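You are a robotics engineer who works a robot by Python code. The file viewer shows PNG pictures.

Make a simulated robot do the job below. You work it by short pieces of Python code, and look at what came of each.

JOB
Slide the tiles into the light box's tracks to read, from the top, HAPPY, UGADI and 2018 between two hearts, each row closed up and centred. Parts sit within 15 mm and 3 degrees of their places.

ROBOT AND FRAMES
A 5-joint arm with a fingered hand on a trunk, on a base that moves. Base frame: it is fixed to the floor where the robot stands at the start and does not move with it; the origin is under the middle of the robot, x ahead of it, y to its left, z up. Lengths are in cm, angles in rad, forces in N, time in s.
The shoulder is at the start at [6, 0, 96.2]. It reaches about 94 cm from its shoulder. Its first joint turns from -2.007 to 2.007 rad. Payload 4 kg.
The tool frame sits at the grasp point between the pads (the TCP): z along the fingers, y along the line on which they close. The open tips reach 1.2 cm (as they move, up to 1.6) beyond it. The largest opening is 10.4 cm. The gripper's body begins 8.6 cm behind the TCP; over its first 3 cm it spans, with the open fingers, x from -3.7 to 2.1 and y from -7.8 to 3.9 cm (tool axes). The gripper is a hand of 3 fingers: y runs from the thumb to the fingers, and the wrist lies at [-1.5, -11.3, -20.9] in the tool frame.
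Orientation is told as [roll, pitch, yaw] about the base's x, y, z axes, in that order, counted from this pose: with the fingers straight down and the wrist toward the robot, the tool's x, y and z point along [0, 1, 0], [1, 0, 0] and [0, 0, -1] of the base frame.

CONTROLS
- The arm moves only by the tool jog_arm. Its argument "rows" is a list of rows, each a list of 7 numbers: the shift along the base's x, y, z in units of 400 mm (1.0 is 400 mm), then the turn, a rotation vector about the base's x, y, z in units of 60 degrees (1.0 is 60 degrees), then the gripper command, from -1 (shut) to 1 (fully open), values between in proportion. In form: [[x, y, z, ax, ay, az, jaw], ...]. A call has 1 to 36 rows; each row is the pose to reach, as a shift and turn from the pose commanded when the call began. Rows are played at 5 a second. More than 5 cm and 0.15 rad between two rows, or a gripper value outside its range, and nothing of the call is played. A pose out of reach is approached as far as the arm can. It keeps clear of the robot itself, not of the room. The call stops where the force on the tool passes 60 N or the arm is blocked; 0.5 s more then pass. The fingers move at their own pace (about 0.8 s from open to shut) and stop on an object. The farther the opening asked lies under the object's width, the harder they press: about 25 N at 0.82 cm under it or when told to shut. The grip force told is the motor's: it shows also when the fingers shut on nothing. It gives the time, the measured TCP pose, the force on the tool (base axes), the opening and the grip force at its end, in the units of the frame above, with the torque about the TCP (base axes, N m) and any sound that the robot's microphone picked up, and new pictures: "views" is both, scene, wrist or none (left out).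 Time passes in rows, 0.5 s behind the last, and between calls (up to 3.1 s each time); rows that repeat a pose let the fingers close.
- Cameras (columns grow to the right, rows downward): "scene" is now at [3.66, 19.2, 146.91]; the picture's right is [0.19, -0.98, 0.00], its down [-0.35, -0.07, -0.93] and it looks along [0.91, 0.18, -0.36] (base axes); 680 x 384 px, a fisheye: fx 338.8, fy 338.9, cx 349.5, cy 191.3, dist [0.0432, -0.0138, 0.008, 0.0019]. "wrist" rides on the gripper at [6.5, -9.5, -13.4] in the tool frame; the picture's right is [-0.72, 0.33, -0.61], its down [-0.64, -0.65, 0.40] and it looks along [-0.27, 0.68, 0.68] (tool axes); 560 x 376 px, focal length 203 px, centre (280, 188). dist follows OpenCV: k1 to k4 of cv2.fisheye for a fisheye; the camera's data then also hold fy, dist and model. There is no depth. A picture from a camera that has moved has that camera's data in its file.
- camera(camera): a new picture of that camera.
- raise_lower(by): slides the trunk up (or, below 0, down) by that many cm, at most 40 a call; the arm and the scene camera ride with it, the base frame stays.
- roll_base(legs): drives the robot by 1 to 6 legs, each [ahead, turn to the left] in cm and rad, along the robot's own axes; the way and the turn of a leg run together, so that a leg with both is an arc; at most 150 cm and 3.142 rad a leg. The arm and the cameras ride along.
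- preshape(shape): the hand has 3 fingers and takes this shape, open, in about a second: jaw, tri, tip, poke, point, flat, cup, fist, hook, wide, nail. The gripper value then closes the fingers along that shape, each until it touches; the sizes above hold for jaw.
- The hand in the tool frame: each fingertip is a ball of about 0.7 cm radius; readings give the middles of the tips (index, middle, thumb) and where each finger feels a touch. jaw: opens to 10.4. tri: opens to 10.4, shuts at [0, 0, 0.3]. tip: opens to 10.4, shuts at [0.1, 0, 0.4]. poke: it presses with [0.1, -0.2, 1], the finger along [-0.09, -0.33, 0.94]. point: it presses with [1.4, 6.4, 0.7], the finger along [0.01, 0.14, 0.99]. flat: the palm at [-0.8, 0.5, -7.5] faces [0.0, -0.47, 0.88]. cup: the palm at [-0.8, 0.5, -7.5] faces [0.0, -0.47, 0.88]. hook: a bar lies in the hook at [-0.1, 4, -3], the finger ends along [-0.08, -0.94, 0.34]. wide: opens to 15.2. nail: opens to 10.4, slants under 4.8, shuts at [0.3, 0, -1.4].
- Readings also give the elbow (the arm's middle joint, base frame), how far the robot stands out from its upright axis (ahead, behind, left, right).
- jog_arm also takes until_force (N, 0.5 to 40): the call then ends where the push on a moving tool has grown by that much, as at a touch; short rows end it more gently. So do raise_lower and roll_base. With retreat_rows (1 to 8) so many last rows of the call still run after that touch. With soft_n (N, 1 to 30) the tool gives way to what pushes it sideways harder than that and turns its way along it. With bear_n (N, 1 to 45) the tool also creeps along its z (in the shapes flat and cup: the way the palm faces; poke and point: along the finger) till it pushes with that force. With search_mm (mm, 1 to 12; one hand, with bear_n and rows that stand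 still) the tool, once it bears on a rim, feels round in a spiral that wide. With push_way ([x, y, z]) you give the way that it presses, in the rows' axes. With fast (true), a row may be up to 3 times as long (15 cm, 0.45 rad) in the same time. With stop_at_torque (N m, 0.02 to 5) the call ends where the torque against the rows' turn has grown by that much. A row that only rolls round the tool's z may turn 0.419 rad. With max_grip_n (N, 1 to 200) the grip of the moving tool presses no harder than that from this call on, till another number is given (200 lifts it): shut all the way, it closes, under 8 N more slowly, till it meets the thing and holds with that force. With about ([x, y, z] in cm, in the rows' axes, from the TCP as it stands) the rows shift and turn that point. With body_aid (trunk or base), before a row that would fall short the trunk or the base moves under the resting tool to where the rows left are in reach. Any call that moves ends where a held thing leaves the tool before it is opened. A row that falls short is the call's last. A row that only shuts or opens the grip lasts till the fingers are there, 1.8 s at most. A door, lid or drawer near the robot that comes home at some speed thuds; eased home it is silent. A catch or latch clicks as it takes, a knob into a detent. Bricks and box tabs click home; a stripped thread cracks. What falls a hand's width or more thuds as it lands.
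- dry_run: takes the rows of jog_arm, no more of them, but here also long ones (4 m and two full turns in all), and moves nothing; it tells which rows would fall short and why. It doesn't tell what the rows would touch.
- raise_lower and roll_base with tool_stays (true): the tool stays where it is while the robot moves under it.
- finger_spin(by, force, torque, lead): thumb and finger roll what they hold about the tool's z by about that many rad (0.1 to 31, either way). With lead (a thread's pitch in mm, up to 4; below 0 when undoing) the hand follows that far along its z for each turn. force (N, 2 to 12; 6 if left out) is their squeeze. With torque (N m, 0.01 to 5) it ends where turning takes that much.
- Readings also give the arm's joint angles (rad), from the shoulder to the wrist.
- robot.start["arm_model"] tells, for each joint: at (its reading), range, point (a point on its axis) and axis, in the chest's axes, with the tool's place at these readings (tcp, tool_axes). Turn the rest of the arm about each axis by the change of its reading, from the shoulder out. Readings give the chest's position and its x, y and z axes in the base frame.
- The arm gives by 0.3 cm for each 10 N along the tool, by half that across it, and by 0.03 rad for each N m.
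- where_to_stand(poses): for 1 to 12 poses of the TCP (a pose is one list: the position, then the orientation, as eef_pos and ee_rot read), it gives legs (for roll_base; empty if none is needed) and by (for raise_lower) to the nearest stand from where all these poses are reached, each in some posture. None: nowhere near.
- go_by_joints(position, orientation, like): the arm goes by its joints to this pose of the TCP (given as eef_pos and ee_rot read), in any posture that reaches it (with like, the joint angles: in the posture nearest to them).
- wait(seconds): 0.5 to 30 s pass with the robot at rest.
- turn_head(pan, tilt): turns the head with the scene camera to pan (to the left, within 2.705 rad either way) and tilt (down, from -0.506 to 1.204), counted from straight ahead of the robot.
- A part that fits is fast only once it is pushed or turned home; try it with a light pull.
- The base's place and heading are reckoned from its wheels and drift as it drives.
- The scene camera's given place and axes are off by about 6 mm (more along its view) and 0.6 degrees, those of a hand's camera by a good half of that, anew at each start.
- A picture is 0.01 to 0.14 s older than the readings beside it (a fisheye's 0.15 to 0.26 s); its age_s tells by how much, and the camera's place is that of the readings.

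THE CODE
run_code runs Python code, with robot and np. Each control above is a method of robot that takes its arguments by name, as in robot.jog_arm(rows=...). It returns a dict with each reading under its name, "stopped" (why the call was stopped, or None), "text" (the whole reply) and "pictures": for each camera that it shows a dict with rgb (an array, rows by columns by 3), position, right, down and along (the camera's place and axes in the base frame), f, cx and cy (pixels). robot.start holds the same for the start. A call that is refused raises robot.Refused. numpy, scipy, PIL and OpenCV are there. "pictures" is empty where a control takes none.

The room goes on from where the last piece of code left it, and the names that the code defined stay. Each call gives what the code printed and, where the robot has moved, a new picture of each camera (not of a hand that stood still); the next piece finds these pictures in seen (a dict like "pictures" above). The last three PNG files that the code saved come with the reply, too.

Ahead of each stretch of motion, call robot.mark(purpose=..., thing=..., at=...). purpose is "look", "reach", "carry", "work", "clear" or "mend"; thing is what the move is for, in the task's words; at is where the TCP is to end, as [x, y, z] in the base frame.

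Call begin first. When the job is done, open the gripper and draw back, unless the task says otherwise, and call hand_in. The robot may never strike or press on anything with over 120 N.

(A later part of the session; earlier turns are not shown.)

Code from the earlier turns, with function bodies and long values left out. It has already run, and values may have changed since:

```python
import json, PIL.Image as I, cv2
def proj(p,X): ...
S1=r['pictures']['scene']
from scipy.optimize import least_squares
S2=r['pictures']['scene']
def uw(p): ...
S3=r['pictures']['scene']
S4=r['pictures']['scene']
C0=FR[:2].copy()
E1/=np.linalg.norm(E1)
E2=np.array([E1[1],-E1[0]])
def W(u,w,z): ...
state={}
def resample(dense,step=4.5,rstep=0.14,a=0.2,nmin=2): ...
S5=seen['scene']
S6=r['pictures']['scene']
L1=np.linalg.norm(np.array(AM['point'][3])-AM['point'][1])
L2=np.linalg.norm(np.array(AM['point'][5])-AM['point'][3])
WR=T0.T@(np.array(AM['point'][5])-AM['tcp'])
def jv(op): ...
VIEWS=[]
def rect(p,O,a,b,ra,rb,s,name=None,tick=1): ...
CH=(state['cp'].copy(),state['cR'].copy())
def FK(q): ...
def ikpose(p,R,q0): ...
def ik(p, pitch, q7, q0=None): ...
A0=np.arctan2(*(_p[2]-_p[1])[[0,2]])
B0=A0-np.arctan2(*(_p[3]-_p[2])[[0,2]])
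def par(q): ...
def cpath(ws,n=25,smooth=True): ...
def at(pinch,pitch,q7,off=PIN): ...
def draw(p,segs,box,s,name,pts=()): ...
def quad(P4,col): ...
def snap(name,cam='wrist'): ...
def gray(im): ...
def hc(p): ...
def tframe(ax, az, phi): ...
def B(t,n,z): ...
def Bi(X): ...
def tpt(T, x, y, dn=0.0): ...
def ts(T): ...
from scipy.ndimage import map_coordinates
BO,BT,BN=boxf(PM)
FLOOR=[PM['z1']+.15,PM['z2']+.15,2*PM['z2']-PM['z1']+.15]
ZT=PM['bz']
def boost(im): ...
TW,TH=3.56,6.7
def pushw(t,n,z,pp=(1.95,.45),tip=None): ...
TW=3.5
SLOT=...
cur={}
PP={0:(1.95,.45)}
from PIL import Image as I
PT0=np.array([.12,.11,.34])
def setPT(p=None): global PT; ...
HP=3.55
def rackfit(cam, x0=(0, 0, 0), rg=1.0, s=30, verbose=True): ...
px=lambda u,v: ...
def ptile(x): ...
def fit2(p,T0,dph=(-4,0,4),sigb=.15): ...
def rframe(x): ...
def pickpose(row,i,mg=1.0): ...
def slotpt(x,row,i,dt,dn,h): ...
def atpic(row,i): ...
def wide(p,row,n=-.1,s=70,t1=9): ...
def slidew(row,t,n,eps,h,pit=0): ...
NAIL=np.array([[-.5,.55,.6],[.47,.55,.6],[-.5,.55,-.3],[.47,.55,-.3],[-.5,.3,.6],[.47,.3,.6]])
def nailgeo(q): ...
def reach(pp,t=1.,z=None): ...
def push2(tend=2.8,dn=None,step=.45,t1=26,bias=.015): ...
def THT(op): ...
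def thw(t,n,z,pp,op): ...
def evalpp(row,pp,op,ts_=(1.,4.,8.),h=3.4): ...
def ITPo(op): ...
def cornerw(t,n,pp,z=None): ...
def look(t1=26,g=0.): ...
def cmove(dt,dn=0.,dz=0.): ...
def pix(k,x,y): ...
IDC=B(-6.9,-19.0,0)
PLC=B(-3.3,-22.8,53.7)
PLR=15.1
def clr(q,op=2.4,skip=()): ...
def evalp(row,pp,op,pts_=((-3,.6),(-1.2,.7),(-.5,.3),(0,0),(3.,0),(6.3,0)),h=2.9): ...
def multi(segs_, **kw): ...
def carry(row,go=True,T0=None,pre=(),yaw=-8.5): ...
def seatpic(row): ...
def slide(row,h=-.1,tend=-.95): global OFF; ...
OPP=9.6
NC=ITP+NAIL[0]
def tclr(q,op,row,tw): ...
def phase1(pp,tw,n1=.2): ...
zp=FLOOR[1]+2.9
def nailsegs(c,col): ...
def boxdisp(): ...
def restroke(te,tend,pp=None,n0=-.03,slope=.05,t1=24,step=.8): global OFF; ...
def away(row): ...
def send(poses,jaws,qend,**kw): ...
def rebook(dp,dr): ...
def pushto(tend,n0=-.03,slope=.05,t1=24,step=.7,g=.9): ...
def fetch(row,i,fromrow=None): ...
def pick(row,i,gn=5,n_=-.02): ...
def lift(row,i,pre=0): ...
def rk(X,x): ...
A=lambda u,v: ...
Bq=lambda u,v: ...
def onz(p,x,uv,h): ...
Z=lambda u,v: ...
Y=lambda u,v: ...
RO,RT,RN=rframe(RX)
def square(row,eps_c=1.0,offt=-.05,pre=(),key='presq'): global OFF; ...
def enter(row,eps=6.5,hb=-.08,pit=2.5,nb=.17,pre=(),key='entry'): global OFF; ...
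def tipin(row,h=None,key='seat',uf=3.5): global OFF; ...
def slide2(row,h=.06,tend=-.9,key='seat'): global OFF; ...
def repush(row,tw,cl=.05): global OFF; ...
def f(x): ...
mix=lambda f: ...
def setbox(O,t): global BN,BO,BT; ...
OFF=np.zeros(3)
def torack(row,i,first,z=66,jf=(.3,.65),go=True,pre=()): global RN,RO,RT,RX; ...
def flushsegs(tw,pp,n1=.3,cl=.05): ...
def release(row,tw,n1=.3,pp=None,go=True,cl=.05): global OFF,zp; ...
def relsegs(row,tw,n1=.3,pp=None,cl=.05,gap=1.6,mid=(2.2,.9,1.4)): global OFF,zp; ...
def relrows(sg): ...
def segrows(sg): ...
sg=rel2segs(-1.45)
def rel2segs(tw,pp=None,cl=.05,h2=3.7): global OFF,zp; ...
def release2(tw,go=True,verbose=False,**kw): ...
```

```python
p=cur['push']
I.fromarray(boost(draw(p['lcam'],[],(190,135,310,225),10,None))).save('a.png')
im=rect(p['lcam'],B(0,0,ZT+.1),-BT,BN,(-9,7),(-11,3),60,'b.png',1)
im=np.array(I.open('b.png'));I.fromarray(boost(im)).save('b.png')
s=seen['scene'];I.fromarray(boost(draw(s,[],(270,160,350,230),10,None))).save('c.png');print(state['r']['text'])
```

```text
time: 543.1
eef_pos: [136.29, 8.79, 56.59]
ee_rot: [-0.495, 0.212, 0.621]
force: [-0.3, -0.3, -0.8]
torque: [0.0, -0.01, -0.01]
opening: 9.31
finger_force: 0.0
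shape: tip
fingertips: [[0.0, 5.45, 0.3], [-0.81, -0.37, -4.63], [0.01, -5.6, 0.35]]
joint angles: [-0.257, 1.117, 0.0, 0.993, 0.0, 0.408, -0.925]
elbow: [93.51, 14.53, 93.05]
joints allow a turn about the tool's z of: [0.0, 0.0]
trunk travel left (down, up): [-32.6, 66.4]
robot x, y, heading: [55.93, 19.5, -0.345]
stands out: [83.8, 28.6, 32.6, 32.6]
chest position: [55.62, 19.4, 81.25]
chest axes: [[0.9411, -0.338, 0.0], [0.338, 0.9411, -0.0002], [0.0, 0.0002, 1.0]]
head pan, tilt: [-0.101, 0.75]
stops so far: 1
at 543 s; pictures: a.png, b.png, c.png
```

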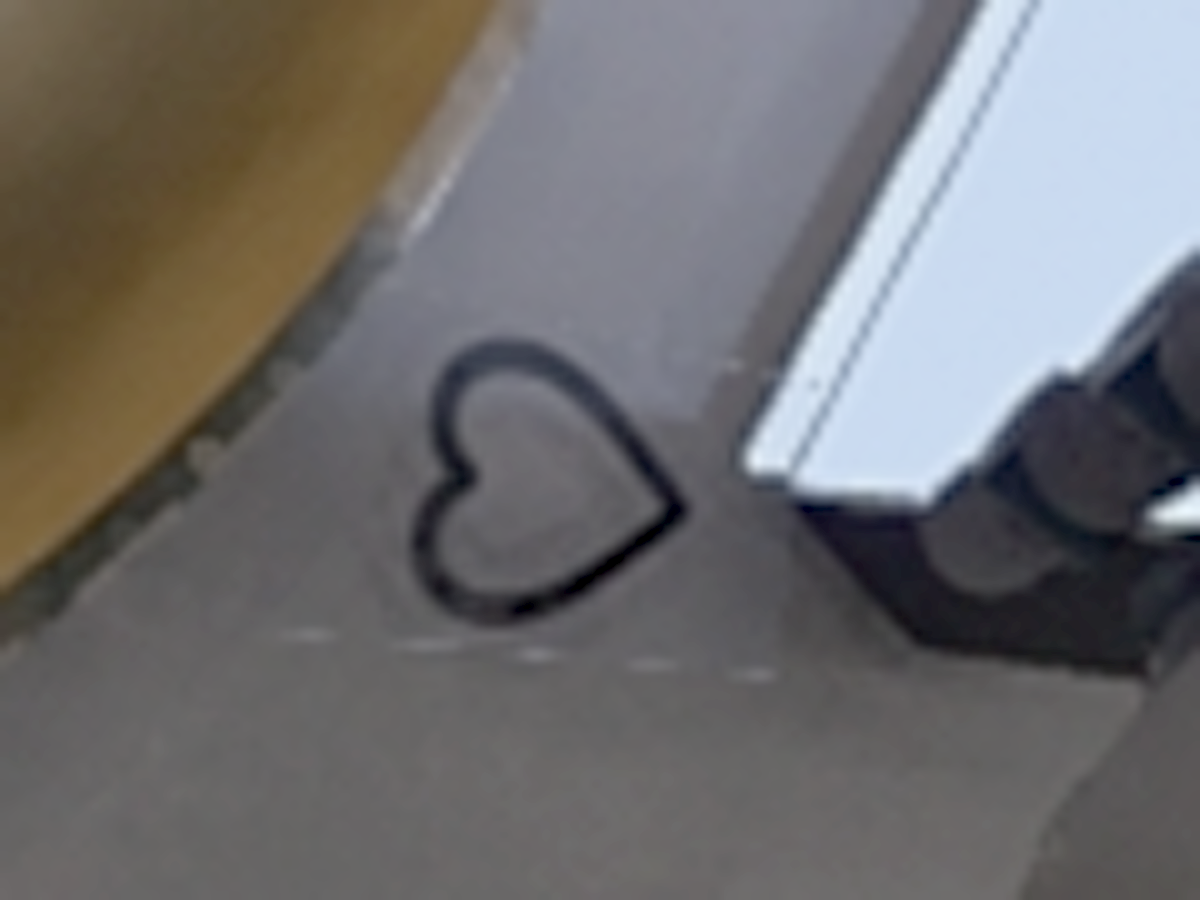

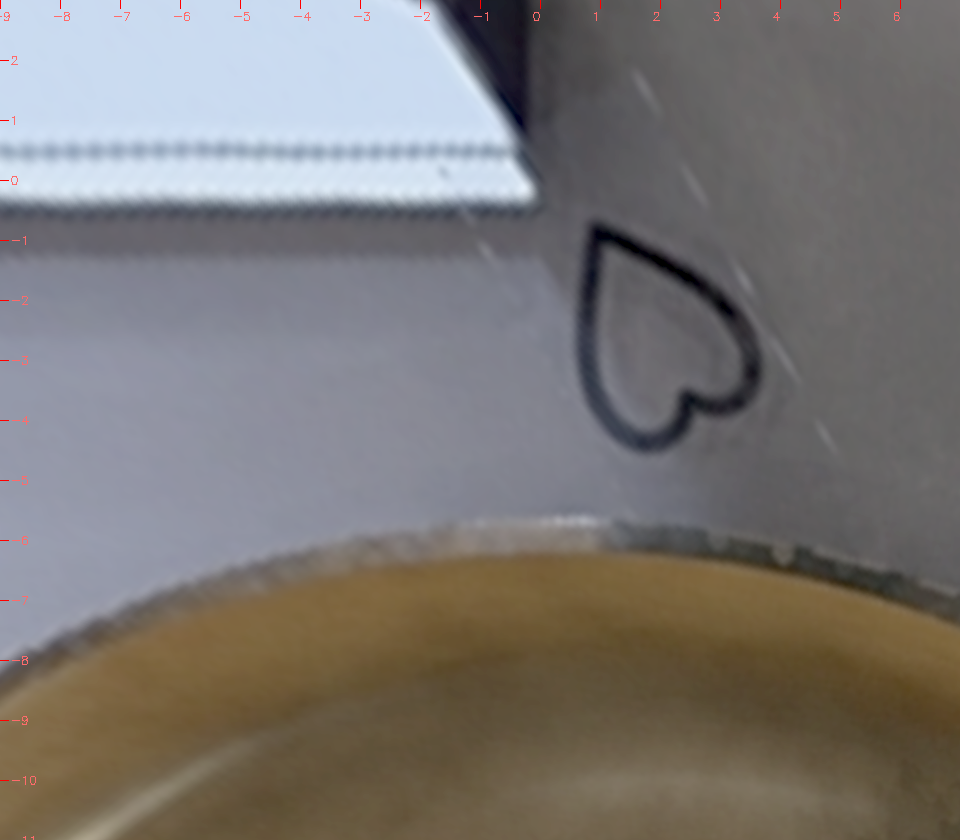

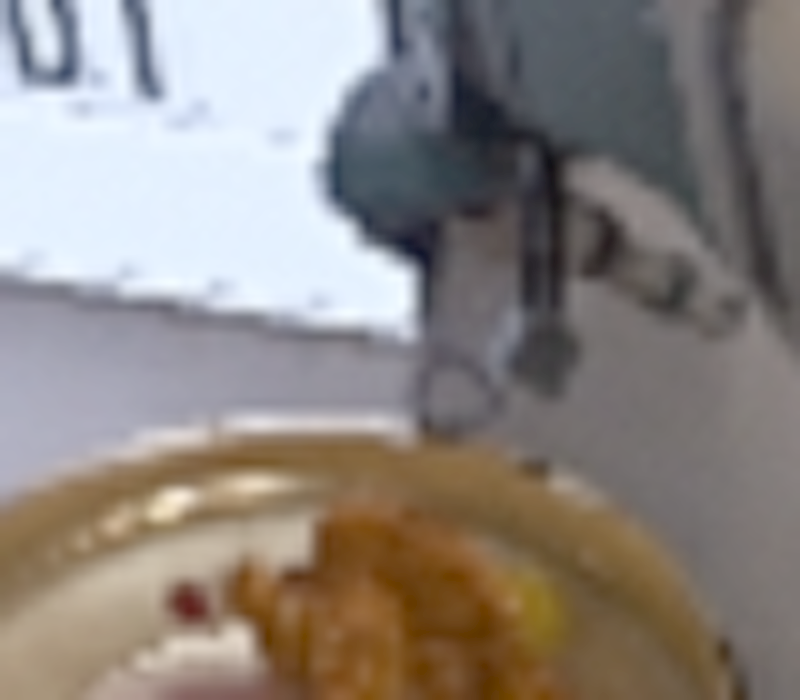

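```python
p=cur['push'];cur['fallen']=p;cam=dict(p['lcam']);cam['rgb']=p['rgb']
# centre line of the heart in tile coordinates, from the held picture
ph=cur['presq'];Th=np.r_[np.radians([3.9,2.9,6.9]),2.92,1.02]
l,m,d=tframe(*Th[:3]);im=rect(hc(ph),tpt(Th,0,0),-l,-d,(0,TW),(-TH,0),100)
print(im.shape,TW,TH);I.fromarray(boost(im)).save('c.png')
g=gray(p['rgb']);sub=cv2.resize(p['rgb'][150:215,205:285],None,fx=14,fy=14,interpolation=cv2.INTER_CUBIC).astype(float).mean(2)
hpf=sub-cv2.GaussianBlur(sub,(0,0),30);I.fromarray(np.clip(128+hpf*12,0,255).astype(np.uint8)).save('a.png')
print(Bi(cam['position']),[Bi(B(0,0,0)+v).round(2) for v in (cam['along'],)])
```

```text
(670, 350, 3) 3.5 6.7
[ -9.47 -15.45  67.09] [array([ 0.4 ,  0.69, -0.61])]
at 543 s; pictures: c.png, a.png
```

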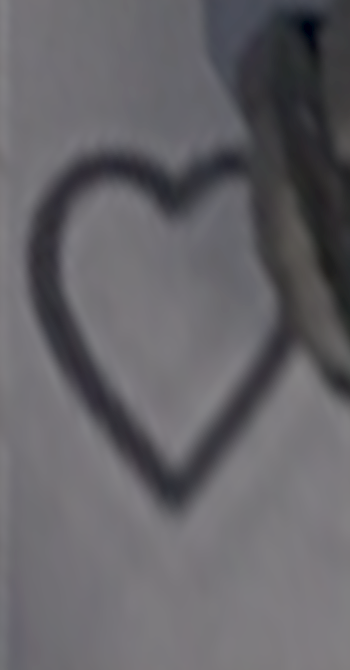

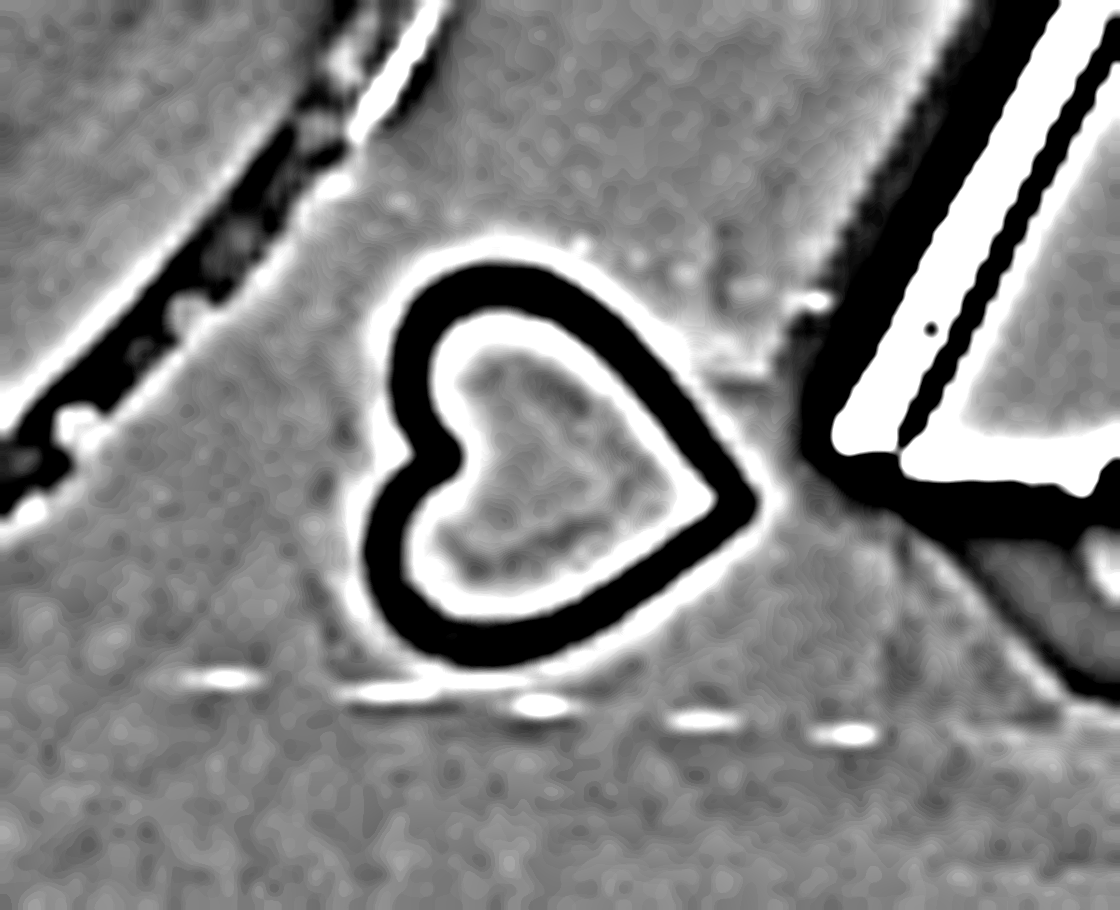

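```python
from scipy.interpolate import splprep,splev
hl=np.array([(175,200),(150,178),(108,164),(70,185),(48,230),(46,275),(62,330),(100,400),(140,455),(175,495)])/100.
hl[:,1]=(hl[:,1]+.15)*.971;hl[:,0]=(hl[:,0]-1.75)*.98
tck,_=splprep(hl.T,s=0,k=3);uu=np.linspace(.06,.94,18);HL=np.array(splev(uu,tck)).T;HT=np.array(splev(uu,tck,der=1)).T
HEART=np.r_[HL,HL*[-1,1]];HTAN=np.r_[HT,HT*[-1,1]];HTAN/=np.linalg.norm(HTAN,axis=1)[:,None]
def tpose(x):
    # centre (box frame), heading of the top, pitch (bottom end up), roll; tile x: toward its leading edge, y: down the tile
    dn=np.array([np.sin(x[3]),np.cos(x[3]),0]);ld=np.array([dn[1],-dn[0],0]);up=np.array([0,0,1.])
    dn2=dn*np.cos(x[4])+up*np.sin(x[4]);up2=up*np.cos(x[4])-dn*np.sin(x[4]);ld2=ld*np.cos(x[5])+up2*np.sin(x[5])
    return lambda a,y:np.array(x[:3])+a*ld2+(y-3.35)*dn2
def hfit(cam,x,lines=(),prior=None,it=3):
    g=cam['rgb'].astype(float).mean(2);PJ=lambda v:proj(cam,B(*v))[0]
    for k in range(it):
        F_=tpose(x);D=[]
        for h_,t_ in zip(HEART,HTAN):
            u=PJ(F_(*h_));v=PJ(F_(*(h_+.05*t_)))-u;nn=np.array([-v[1],v[0]])/np.linalg.norm(v);s_=np.linspace(-3.5,3.5,57) if k==0 else np.linspace(-2.2,2.2,45)
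            pr=map_coordinates(g,(u[:,None]+nn[:,None]*s_)[::-1],order=3);w_=np.clip(np.percentile(pr,70)-pr-.35*(np.percentile(pr,70)-pr.min()),0,None)
            if w_.sum()>0 and np.ptp(pr)>6:D.append((h_,u+nn*(w_@s_/w_.sum()),nn))
        def f(x):
            F_=tpose(x);o=[(PJ(F_(*h_))-u)@nn/.25 for h_,u,nn in D]
            for a,pts_ in lines:
                A_,B_=PJ(F_(a,0)),PJ(F_(a,6.7));nn=np.array([-(B_-A_)[1],(B_-A_)[0]]);nn/=np.linalg.norm(nn);o+=[(np.array(q_)-A_)@nn/.2 for q_ in pts_]
            return np.r_[o,prior(x) if prior else []]
        r_=least_squares(f,x,loss='soft_l1');x=r_.x
    F_=tpose(x);print('cost %.1f'%r_.cost,len(D),x[:3].round(2),np.degrees(x[3:]).round(1),{k:F_(*v).round(2).tolist() for k,v in dict(TL=(1.73,0),BL=(1.73,6.7),BR=(-1.73,6.7),TR=(-1.73,0)).items()})
    return x
Z=lambda u,v:(205+u/14-.5,150+v/14-.5)
LN=[(-1.73,[Z(225,679),Z(395,692),Z(540,706),Z(700,721),Z(852,735)]),(1.73,[Z(582,246),Z(640,260),Z(682,272),Z(815,300),Z(931,329)])]
x0=np.array([-1.9,-2.7,ZT+.4,np.radians(27),.1,0])
xa=hfit(cam,x0,LN)
zc=lambda x,*v:tpose(x)(*v)[2]-ZT-.05
xb=hfit(cam,xa,LN,lambda x:[zc(x,1.73,0)/.04,zc(x,-1.73,0)/.04])
xc=hfit(cam,xa,LN,lambda x:[zc(x,-1.73,6.7)/.04,zc(x,-1.73,0)/.04])
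xd=hfit(cam,xa,LN,lambda x:[zc(x,-1.73,6.7)/.04,zc(x,-1.73,0)/.04,zc(x,1.73,0)/.04])
def tq(x,col):F_=tpose(x);return quad([B(*F_(*v)) for v in((1.73,0),(1.73,6.7),(-1.73,6.7),(-1.73,0))],col)
I.fromarray(boost(draw(cam,tq(xb,(0,255,0))+tq(xc,(255,0,0)),(205,150,285,215),14,None))).save('a.png')
```

```text
cost 11.5 36 [-2.06 -2.87 51.4 ] [27.8  5.1  0. ] {'TL': [-2.08, -6.62, 51.11], 'BL': [1.03, -0.72, 51.7], 'BR': [-2.04, 0.89, 51.69], 'TR': [-5.14, -5.01, 51.1]}
cost 13.8 36 [-1.98 -2.73 51.24] [27.9  6.5  0.2] {'TL': [-2.01, -6.48, 50.86], 'BL': [1.11, -0.6, 51.62], 'BR': [-1.95, 1.02, 51.61], 'TR': [-5.07, -4.86, 50.85]}
cost 30.3 36 [-1.99 -2.73 51.24] [27.9  5.7  1.9] {'TL': [-2.02, -6.49, 50.96], 'BL': [1.1, -0.6, 51.62], 'BR': [-1.95, 1.03, 51.51], 'TR': [-5.07, -4.86, 50.85]}
cost 31.4 36 [-1.97 -2.71 51.21] [27.9  6.1  0.7] {'TL': [-2.0, -6.46, 50.87], 'BL': [1.12, -0.57, 51.58], 'BR': [-1.94, 1.05, 51.54], 'TR': [-5.06, -4.84, 50.83]}
at 543 s; pictures: a.png
```

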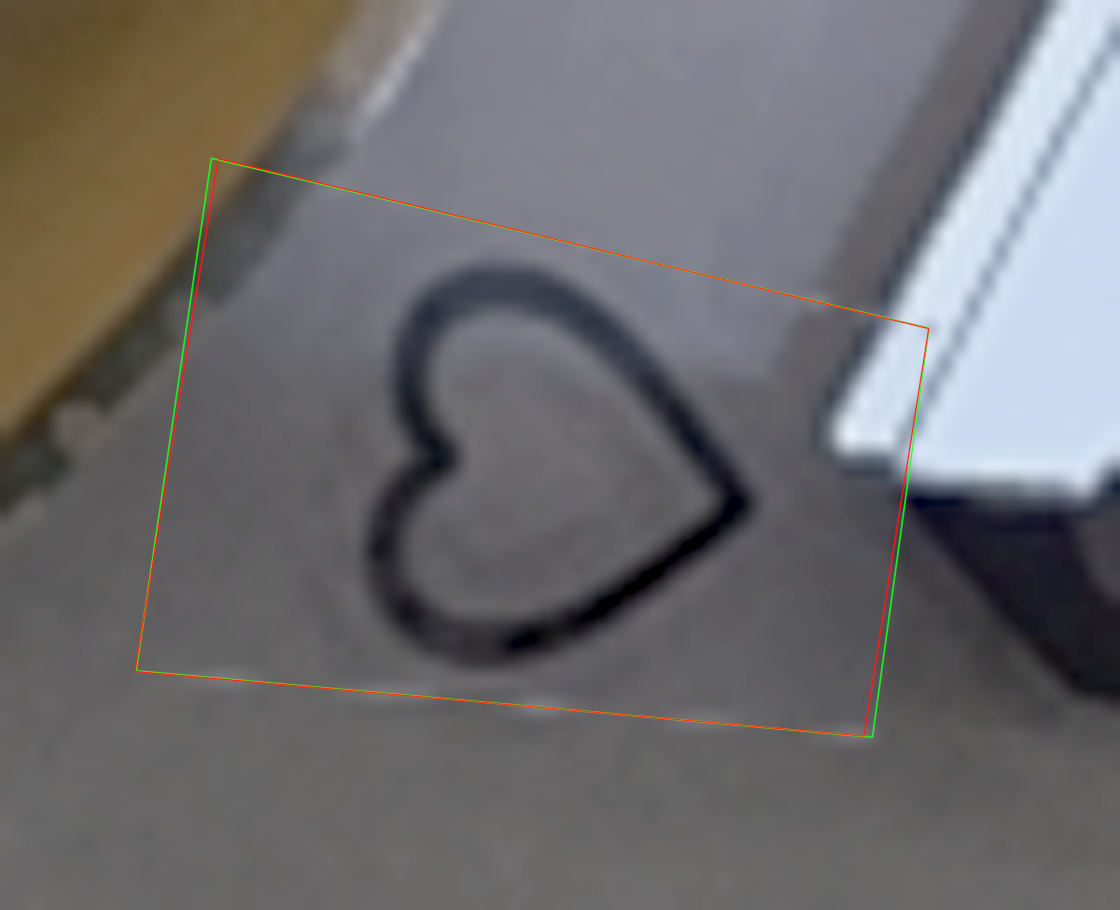

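```python
XT=xb.copy()
print([ (j.get('at'),j.get('range'),j.get('point'),j.get('axis')) for j in robot.start['arm_model']['joints']] if isinstance(robot.start['arm_model'],dict) and 'joints' in robot.start['arm_model'] else robot.start['arm_model'])
print(uw(PLC),uw(IDC),uw(B(*XT[:3])),uw(CH[0]),[(v['name'],v.get('model')) for v in VIEWS if v.get('model')=='fisheye'])
s=robot.camera(camera='scene')['pictures']['scene'];cur['scene']=s
U3=W(1,0,0)-W(0,0,0);W3_=W(0,1,0)-W(0,0,0)
rect(s,W(0,0,ZT),-U3,W3_,(-75,10),(-30,50),13,'a.png',5);pass
```

```text
{'at': [1.21684, 0.47368, 0.0, 2.16787, 0.0, -0.14556, -0.01379], 'range': [[-1.95477, 1.95477], [-0.31416, 2.70526], [0.0, 0.0], [0.03491, 2.56563], [0.0, 0.0], [-2.00713, 2.00713], [-3.00197, 3.00197]], 'point': [[6.0, 0.0, -9.99], [6.0, 0.0, 0.01], [7.61, -4.35, 9.07], [12.52, -17.63, 28.5], [15.54, -25.81, 20.34], [19.55, -36.66, -0.82], [21.01, -40.61, -6.41]], 'axis': [[0.0, 0.0, -1.0], [0.938, 0.3466, 0.0], [0.0, 0.0, 0.0], [0.938, 0.3466, 0.0], [0.0, 0.0, 0.0], [0.938, 0.3466, 0.0], [0.2085, -0.5645, -0.7987]], 'slides': [False, False, False, False, False, False, False], 'tcp': [24.84, -46.78, -21.76], 'tool_axes': [[0.9341, 0.3569, -0.0084], [0.3569, -0.9341, -0.0001], [-0.0078, -0.0029, -1.0]]}
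[50.1  13.09] [47.01 17.32] [51.93 32.13] [ -0.26 -32.67] []
at 543 s; pictures: a.png
```

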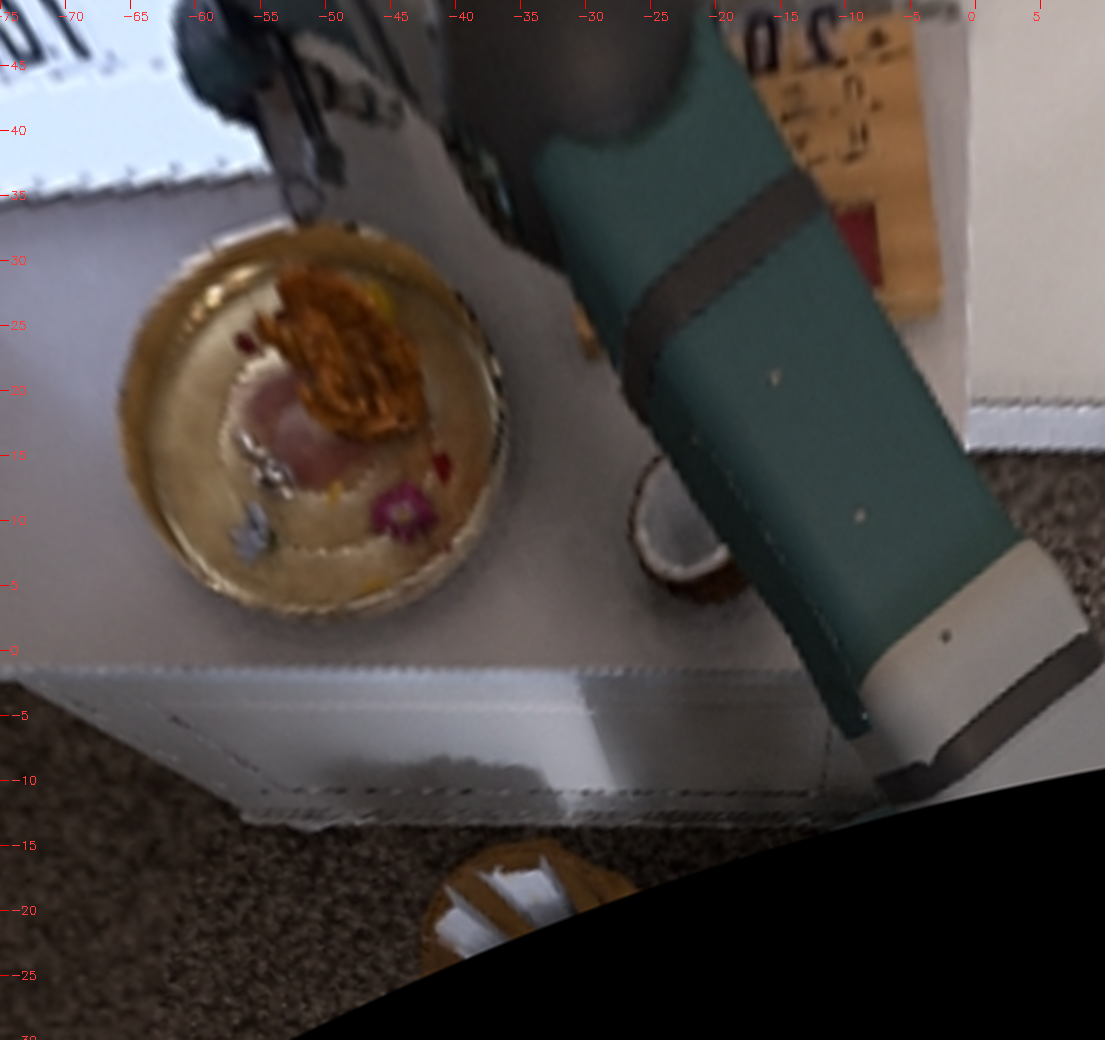

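```python
import inspect
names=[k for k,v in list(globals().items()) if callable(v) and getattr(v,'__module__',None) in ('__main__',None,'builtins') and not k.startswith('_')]
print(len(names))
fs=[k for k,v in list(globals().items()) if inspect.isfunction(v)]
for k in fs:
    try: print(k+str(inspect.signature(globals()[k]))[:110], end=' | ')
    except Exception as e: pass
r1=robot.camera(camera='scene'); r2=robot.camera(camera='wrist')
from PIL import Image
Image.fromarray(r1['pictures']['scene']['rgb']).resize((1360,768),Image.LANCZOS).save('s.png')
Image.fromarray(r2['pictures']['wrist']['rgb']).resize((1120,752),Image.LANCZOS).save('w.png')
print(r2['text'])
```

```text
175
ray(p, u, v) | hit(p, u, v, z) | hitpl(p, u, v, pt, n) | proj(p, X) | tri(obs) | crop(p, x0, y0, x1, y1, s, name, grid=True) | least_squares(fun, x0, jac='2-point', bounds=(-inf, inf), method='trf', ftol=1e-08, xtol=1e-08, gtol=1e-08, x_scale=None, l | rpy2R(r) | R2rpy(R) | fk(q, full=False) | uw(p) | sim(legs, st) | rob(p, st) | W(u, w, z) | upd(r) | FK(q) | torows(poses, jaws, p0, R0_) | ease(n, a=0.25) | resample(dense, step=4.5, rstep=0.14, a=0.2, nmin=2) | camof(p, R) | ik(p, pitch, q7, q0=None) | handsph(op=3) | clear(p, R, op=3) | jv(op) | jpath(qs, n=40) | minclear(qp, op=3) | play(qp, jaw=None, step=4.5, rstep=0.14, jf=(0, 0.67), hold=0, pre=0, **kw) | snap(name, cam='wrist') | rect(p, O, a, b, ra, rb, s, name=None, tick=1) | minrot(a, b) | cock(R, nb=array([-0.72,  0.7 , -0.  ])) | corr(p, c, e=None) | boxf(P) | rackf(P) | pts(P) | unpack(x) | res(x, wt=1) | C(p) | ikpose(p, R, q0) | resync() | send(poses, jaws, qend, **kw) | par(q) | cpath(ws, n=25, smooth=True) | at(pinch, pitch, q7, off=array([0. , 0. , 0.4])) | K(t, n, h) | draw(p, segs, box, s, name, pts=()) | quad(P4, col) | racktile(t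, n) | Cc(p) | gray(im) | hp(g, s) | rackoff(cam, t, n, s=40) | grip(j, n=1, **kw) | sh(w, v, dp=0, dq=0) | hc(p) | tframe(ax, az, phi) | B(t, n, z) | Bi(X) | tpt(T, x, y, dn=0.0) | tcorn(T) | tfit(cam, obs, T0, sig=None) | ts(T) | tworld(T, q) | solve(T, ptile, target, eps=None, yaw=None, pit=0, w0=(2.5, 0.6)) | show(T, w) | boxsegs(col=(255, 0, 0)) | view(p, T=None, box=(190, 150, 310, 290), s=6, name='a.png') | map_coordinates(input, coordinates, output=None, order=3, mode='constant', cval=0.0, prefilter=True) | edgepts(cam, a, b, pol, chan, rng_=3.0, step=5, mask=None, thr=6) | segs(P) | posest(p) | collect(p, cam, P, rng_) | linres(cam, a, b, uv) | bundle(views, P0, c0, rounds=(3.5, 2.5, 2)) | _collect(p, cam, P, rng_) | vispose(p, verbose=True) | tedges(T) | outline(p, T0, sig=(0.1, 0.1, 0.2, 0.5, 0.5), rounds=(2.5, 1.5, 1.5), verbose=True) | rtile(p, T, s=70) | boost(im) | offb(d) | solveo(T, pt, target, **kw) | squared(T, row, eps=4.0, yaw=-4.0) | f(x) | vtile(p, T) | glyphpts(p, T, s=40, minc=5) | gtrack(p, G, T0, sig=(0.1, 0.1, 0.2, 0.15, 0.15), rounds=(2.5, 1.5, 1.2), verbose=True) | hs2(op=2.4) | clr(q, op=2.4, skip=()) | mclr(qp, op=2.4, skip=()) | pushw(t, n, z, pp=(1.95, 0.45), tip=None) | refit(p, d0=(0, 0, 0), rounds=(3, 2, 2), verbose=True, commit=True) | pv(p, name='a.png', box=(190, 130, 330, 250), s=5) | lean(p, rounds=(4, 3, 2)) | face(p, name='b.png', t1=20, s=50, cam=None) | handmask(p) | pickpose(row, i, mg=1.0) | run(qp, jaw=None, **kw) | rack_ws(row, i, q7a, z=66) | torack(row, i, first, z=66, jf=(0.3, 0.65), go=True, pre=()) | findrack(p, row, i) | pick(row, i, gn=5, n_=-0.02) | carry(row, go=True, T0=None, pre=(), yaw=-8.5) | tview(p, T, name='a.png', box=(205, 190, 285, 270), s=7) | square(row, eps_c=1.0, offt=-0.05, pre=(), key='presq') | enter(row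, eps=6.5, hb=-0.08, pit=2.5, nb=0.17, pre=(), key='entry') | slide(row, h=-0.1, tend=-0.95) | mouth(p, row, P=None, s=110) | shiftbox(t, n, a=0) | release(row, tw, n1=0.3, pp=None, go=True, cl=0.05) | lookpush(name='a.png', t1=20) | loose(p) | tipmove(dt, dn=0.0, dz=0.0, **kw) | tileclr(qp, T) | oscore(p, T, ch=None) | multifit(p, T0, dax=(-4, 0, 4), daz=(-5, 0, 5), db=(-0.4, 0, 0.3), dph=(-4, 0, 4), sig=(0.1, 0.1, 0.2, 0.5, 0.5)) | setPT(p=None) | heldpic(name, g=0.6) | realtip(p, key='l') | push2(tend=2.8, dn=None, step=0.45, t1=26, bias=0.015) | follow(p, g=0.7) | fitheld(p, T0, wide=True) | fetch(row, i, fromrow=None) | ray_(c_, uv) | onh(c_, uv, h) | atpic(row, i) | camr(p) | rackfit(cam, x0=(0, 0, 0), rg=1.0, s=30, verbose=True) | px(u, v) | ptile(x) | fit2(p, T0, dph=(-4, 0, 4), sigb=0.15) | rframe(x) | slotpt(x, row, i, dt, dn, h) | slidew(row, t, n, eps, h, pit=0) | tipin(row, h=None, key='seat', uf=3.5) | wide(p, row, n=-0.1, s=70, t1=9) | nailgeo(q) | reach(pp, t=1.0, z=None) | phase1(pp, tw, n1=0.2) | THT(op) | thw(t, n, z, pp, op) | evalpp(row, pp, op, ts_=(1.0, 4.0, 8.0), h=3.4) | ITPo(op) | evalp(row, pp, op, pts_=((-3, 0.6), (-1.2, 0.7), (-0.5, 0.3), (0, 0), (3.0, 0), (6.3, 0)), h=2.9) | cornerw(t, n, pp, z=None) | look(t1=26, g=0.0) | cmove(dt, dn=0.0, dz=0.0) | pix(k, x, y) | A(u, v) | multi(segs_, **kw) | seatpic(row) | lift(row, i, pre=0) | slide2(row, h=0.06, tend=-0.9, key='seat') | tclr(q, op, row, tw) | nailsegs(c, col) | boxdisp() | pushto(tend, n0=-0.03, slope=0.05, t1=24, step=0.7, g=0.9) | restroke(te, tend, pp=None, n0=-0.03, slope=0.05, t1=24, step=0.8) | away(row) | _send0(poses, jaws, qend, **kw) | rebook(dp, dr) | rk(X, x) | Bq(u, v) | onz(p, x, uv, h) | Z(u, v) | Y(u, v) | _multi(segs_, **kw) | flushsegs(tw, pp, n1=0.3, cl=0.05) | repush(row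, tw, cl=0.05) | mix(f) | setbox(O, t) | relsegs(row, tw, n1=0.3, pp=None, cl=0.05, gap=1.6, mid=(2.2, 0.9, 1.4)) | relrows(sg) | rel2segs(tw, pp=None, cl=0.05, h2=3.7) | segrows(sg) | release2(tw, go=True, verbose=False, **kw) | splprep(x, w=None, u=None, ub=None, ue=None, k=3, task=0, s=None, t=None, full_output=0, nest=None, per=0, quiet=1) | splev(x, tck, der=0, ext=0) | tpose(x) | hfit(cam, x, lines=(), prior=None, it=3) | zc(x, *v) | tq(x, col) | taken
at 543 s; pictures: s.png, w.png
```

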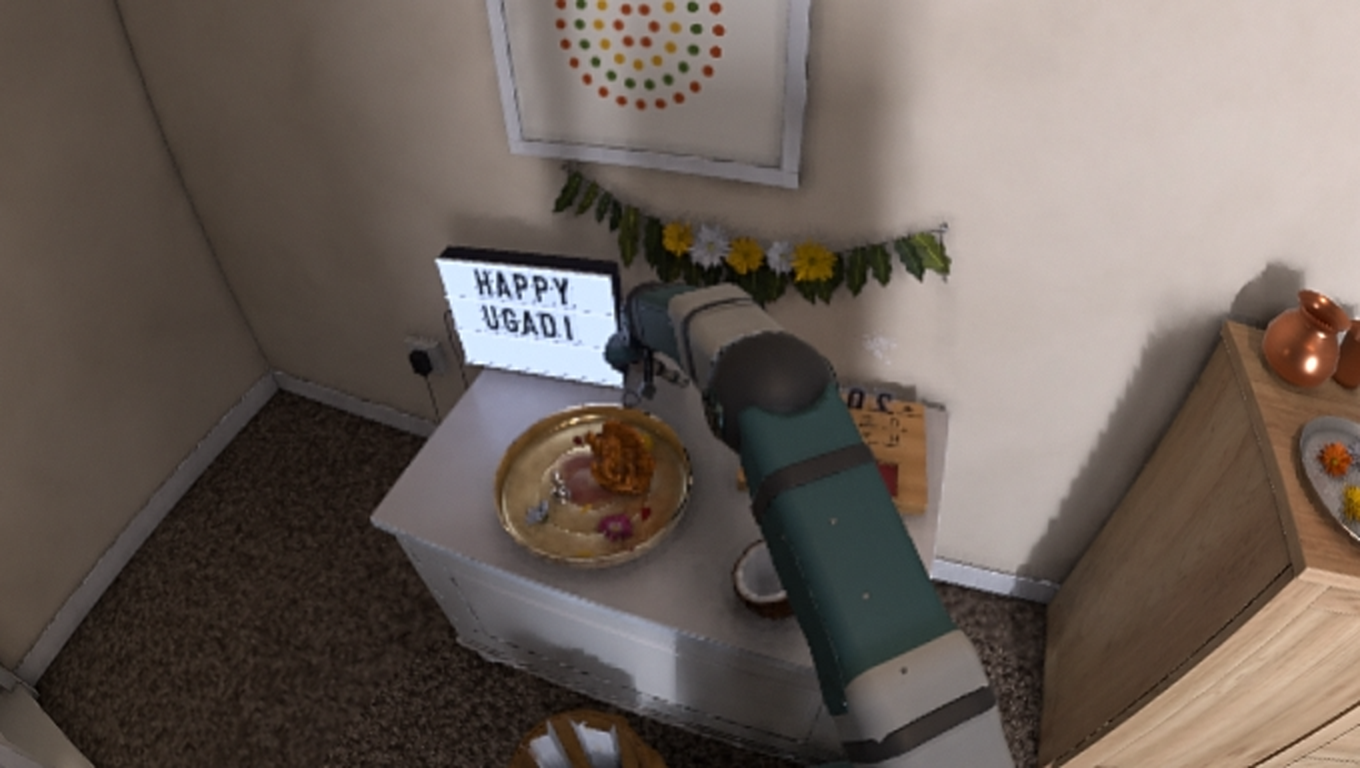

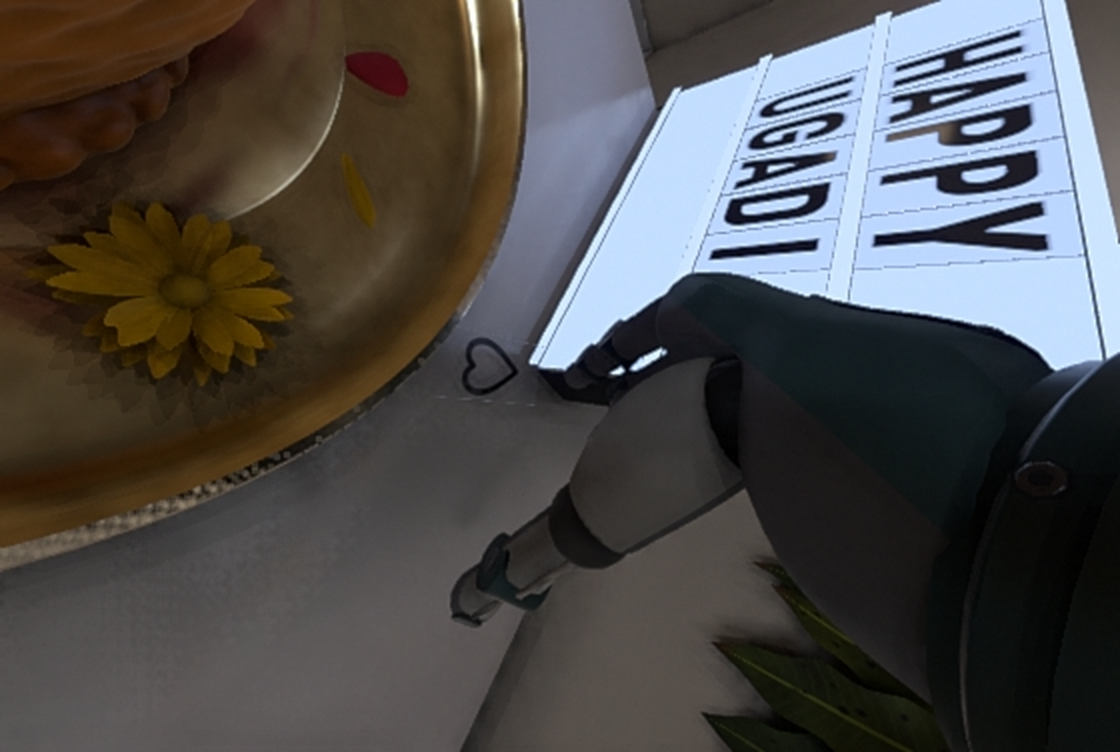

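```python
import dis
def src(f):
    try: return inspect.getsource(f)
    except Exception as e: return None
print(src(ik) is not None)
print(robot.start['arm_model'])
print(robot.start.keys())
```

```text
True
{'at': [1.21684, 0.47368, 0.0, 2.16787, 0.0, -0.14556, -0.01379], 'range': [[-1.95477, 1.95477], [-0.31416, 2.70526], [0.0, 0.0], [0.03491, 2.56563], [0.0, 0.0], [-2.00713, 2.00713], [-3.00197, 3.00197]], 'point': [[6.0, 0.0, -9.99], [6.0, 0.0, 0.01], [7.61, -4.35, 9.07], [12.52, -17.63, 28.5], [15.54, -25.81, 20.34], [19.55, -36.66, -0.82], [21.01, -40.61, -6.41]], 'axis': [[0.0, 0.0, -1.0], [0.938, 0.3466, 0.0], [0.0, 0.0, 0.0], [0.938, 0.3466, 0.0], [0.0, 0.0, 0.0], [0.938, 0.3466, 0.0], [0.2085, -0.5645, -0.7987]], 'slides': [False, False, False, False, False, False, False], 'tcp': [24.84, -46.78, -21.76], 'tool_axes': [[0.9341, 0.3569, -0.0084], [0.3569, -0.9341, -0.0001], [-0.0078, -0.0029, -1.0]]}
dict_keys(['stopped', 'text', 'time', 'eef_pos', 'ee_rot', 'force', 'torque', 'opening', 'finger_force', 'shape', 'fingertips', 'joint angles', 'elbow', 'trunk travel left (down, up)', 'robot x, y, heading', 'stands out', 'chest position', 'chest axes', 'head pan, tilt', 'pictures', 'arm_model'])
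at 543 s; pictures: none, as the robot has not moved
```

```python
r=state['r'];print({k:r[k] for k in ('trunk travel left (down, up)','robot x, y, heading','stands out','chest position','head pan, tilt','elbow','fingertips')})
print('NAIL',NAIL,'NC',NC,'L1,L2',L1,L2,A0,B0,'WR',WR,'PT0',PT0,'OPP',OPP)
print('C0',C0,E1,E2,'BT',BT,'BN',BN,'BO',BO,uw(BO),'box heading',np.degrees(np.arctan2(BN[:2]@E1,BN[:2]@E2)))
print('RO',RO,uw(RO),RT,RN,'HP',HP, 'PLC',uw(PLC),PLR,'IDC',uw(IDC))
print([(i,v['name']) for i,v in enumerate(VIEWS) if 'model' in v])
print(SLOT[2])
ps=snap('sc','scene')
e1=np.r_[E1,0];e2=np.r_[E2,0]
im=rect(ps,W(0,0,ZT),-e1,e2,(-78,5),(-25,52),13,'a.png',5)
```

```text
{'trunk travel left (down, up)': [-32.6, 66.4], 'robot x, y, heading': [55.93, 19.5, -0.345], 'stands out': [83.8, 28.6, 32.6, 32.6], 'chest position': [55.62, 19.4, 81.25], 'head pan, tilt': [-0.101, 0.75], 'elbow': [93.51, 14.53, 93.05], 'fingertips': [[0.0, 5.45, 0.3], [-0.81, -0.37, -4.63], [0.01, -5.6, 0.35]]}
NAIL [[-0.5   0.55  0.6 ]
 [ 0.47  0.55  0.6 ]
 [-0.5   0.55 -0.3 ]
 [ 0.47  0.55 -0.3 ]
 [-0.5   0.3   0.6 ]
 [ 0.47  0.3   0.6 ]] NC [-0.48  6.02  0.98] L1,L2 34.13220473394592 35.654231165459166 0.10953655532358487 0.21477393585778537 WR [ -1.51 -11.34 -20.93] PT0 [0.12 0.11 0.34] OPP 9.6
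C0 [79.28 -3.13] [0.7  0.72] [ 0.72 -0.7 ] BT [0.63 0.78 0.  ] BN [ 0.78 -0.63  0.  ] BO [141.85  11.7    0.  ] [54.15 34.67] box heading 5.150473811888887
RO [ 98.1  -16.29  53.59] [ 3.62 22.67] [0.61 0.79 0.  ] [ 0.79 -0.61  0.  ] HP 3.55 PLC [50.1  13.09] 15.1 IDC [47.01 17.32]
[]
[('heart', 2.68, 17.12), ('2', 6.98, 17.12), ('0', 11.28, 17.12), ('1', 15.579999999999998, 17.12), ('8', 19.88, 17.12), ('heart', 24.18, 17.12)]
at 543 s; pictures: a.png
```

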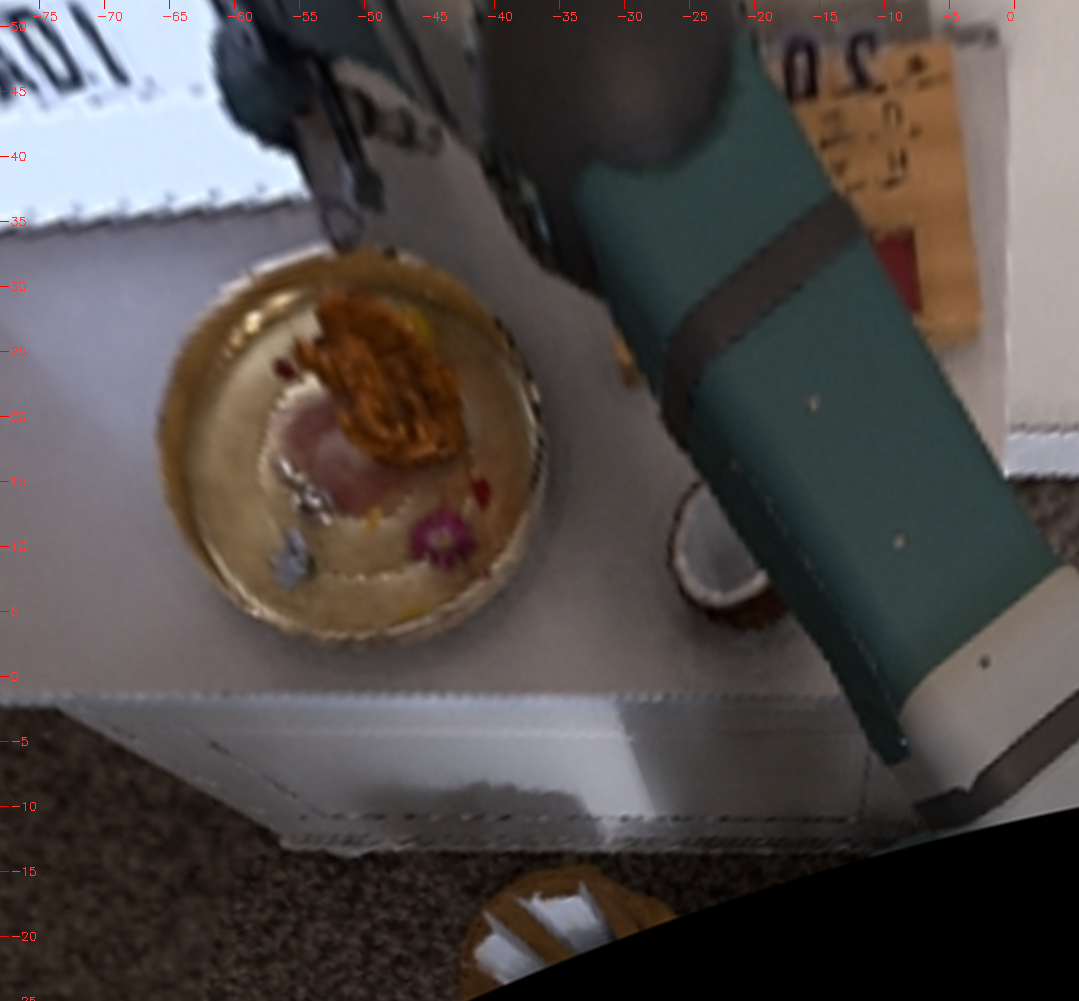

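```python
p0=robot.start['pictures']['scene']
I.fromarray(p0['rgb']).resize((1360,768),I.LANCZOS).save('s.png')
import glob;print(glob.glob('*.png'))
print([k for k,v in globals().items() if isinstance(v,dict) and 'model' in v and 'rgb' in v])
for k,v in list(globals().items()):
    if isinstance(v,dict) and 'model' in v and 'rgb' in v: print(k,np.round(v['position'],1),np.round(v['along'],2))
```

```text
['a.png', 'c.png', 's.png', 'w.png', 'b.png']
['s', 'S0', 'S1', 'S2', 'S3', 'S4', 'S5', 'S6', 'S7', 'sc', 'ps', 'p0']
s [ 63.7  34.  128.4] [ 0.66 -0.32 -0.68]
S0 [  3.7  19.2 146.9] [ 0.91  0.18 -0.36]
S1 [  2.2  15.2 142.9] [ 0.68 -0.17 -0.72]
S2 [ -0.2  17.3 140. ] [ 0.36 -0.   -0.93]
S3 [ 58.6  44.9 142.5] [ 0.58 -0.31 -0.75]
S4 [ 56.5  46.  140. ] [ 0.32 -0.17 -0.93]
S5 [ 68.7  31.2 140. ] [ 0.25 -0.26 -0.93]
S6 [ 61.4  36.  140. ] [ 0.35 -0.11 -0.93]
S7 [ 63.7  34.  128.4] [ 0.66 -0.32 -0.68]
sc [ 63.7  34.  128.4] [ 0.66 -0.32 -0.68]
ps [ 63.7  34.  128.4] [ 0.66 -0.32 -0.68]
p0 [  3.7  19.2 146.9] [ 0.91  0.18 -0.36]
at 543 s; pictures: s.png
```

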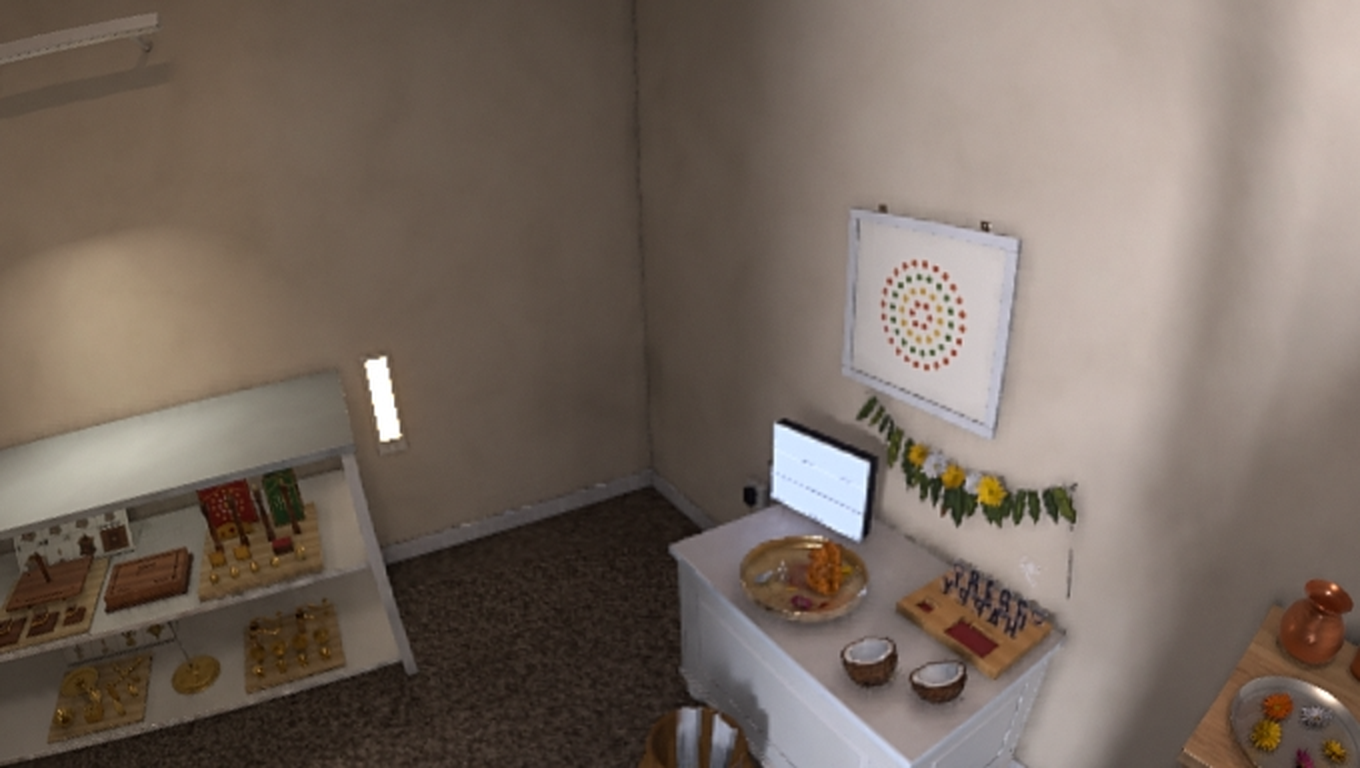

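```python
ims=[S1,S2,S3,S4,S5,S6]
a=np.vstack([np.hstack([x['rgb'] for x in ims[i:i+2]]) for i in (0,2,4)])
I.fromarray(boost(a)).save('a.png')
```

```text
at 543 s; pictures: a.png
```

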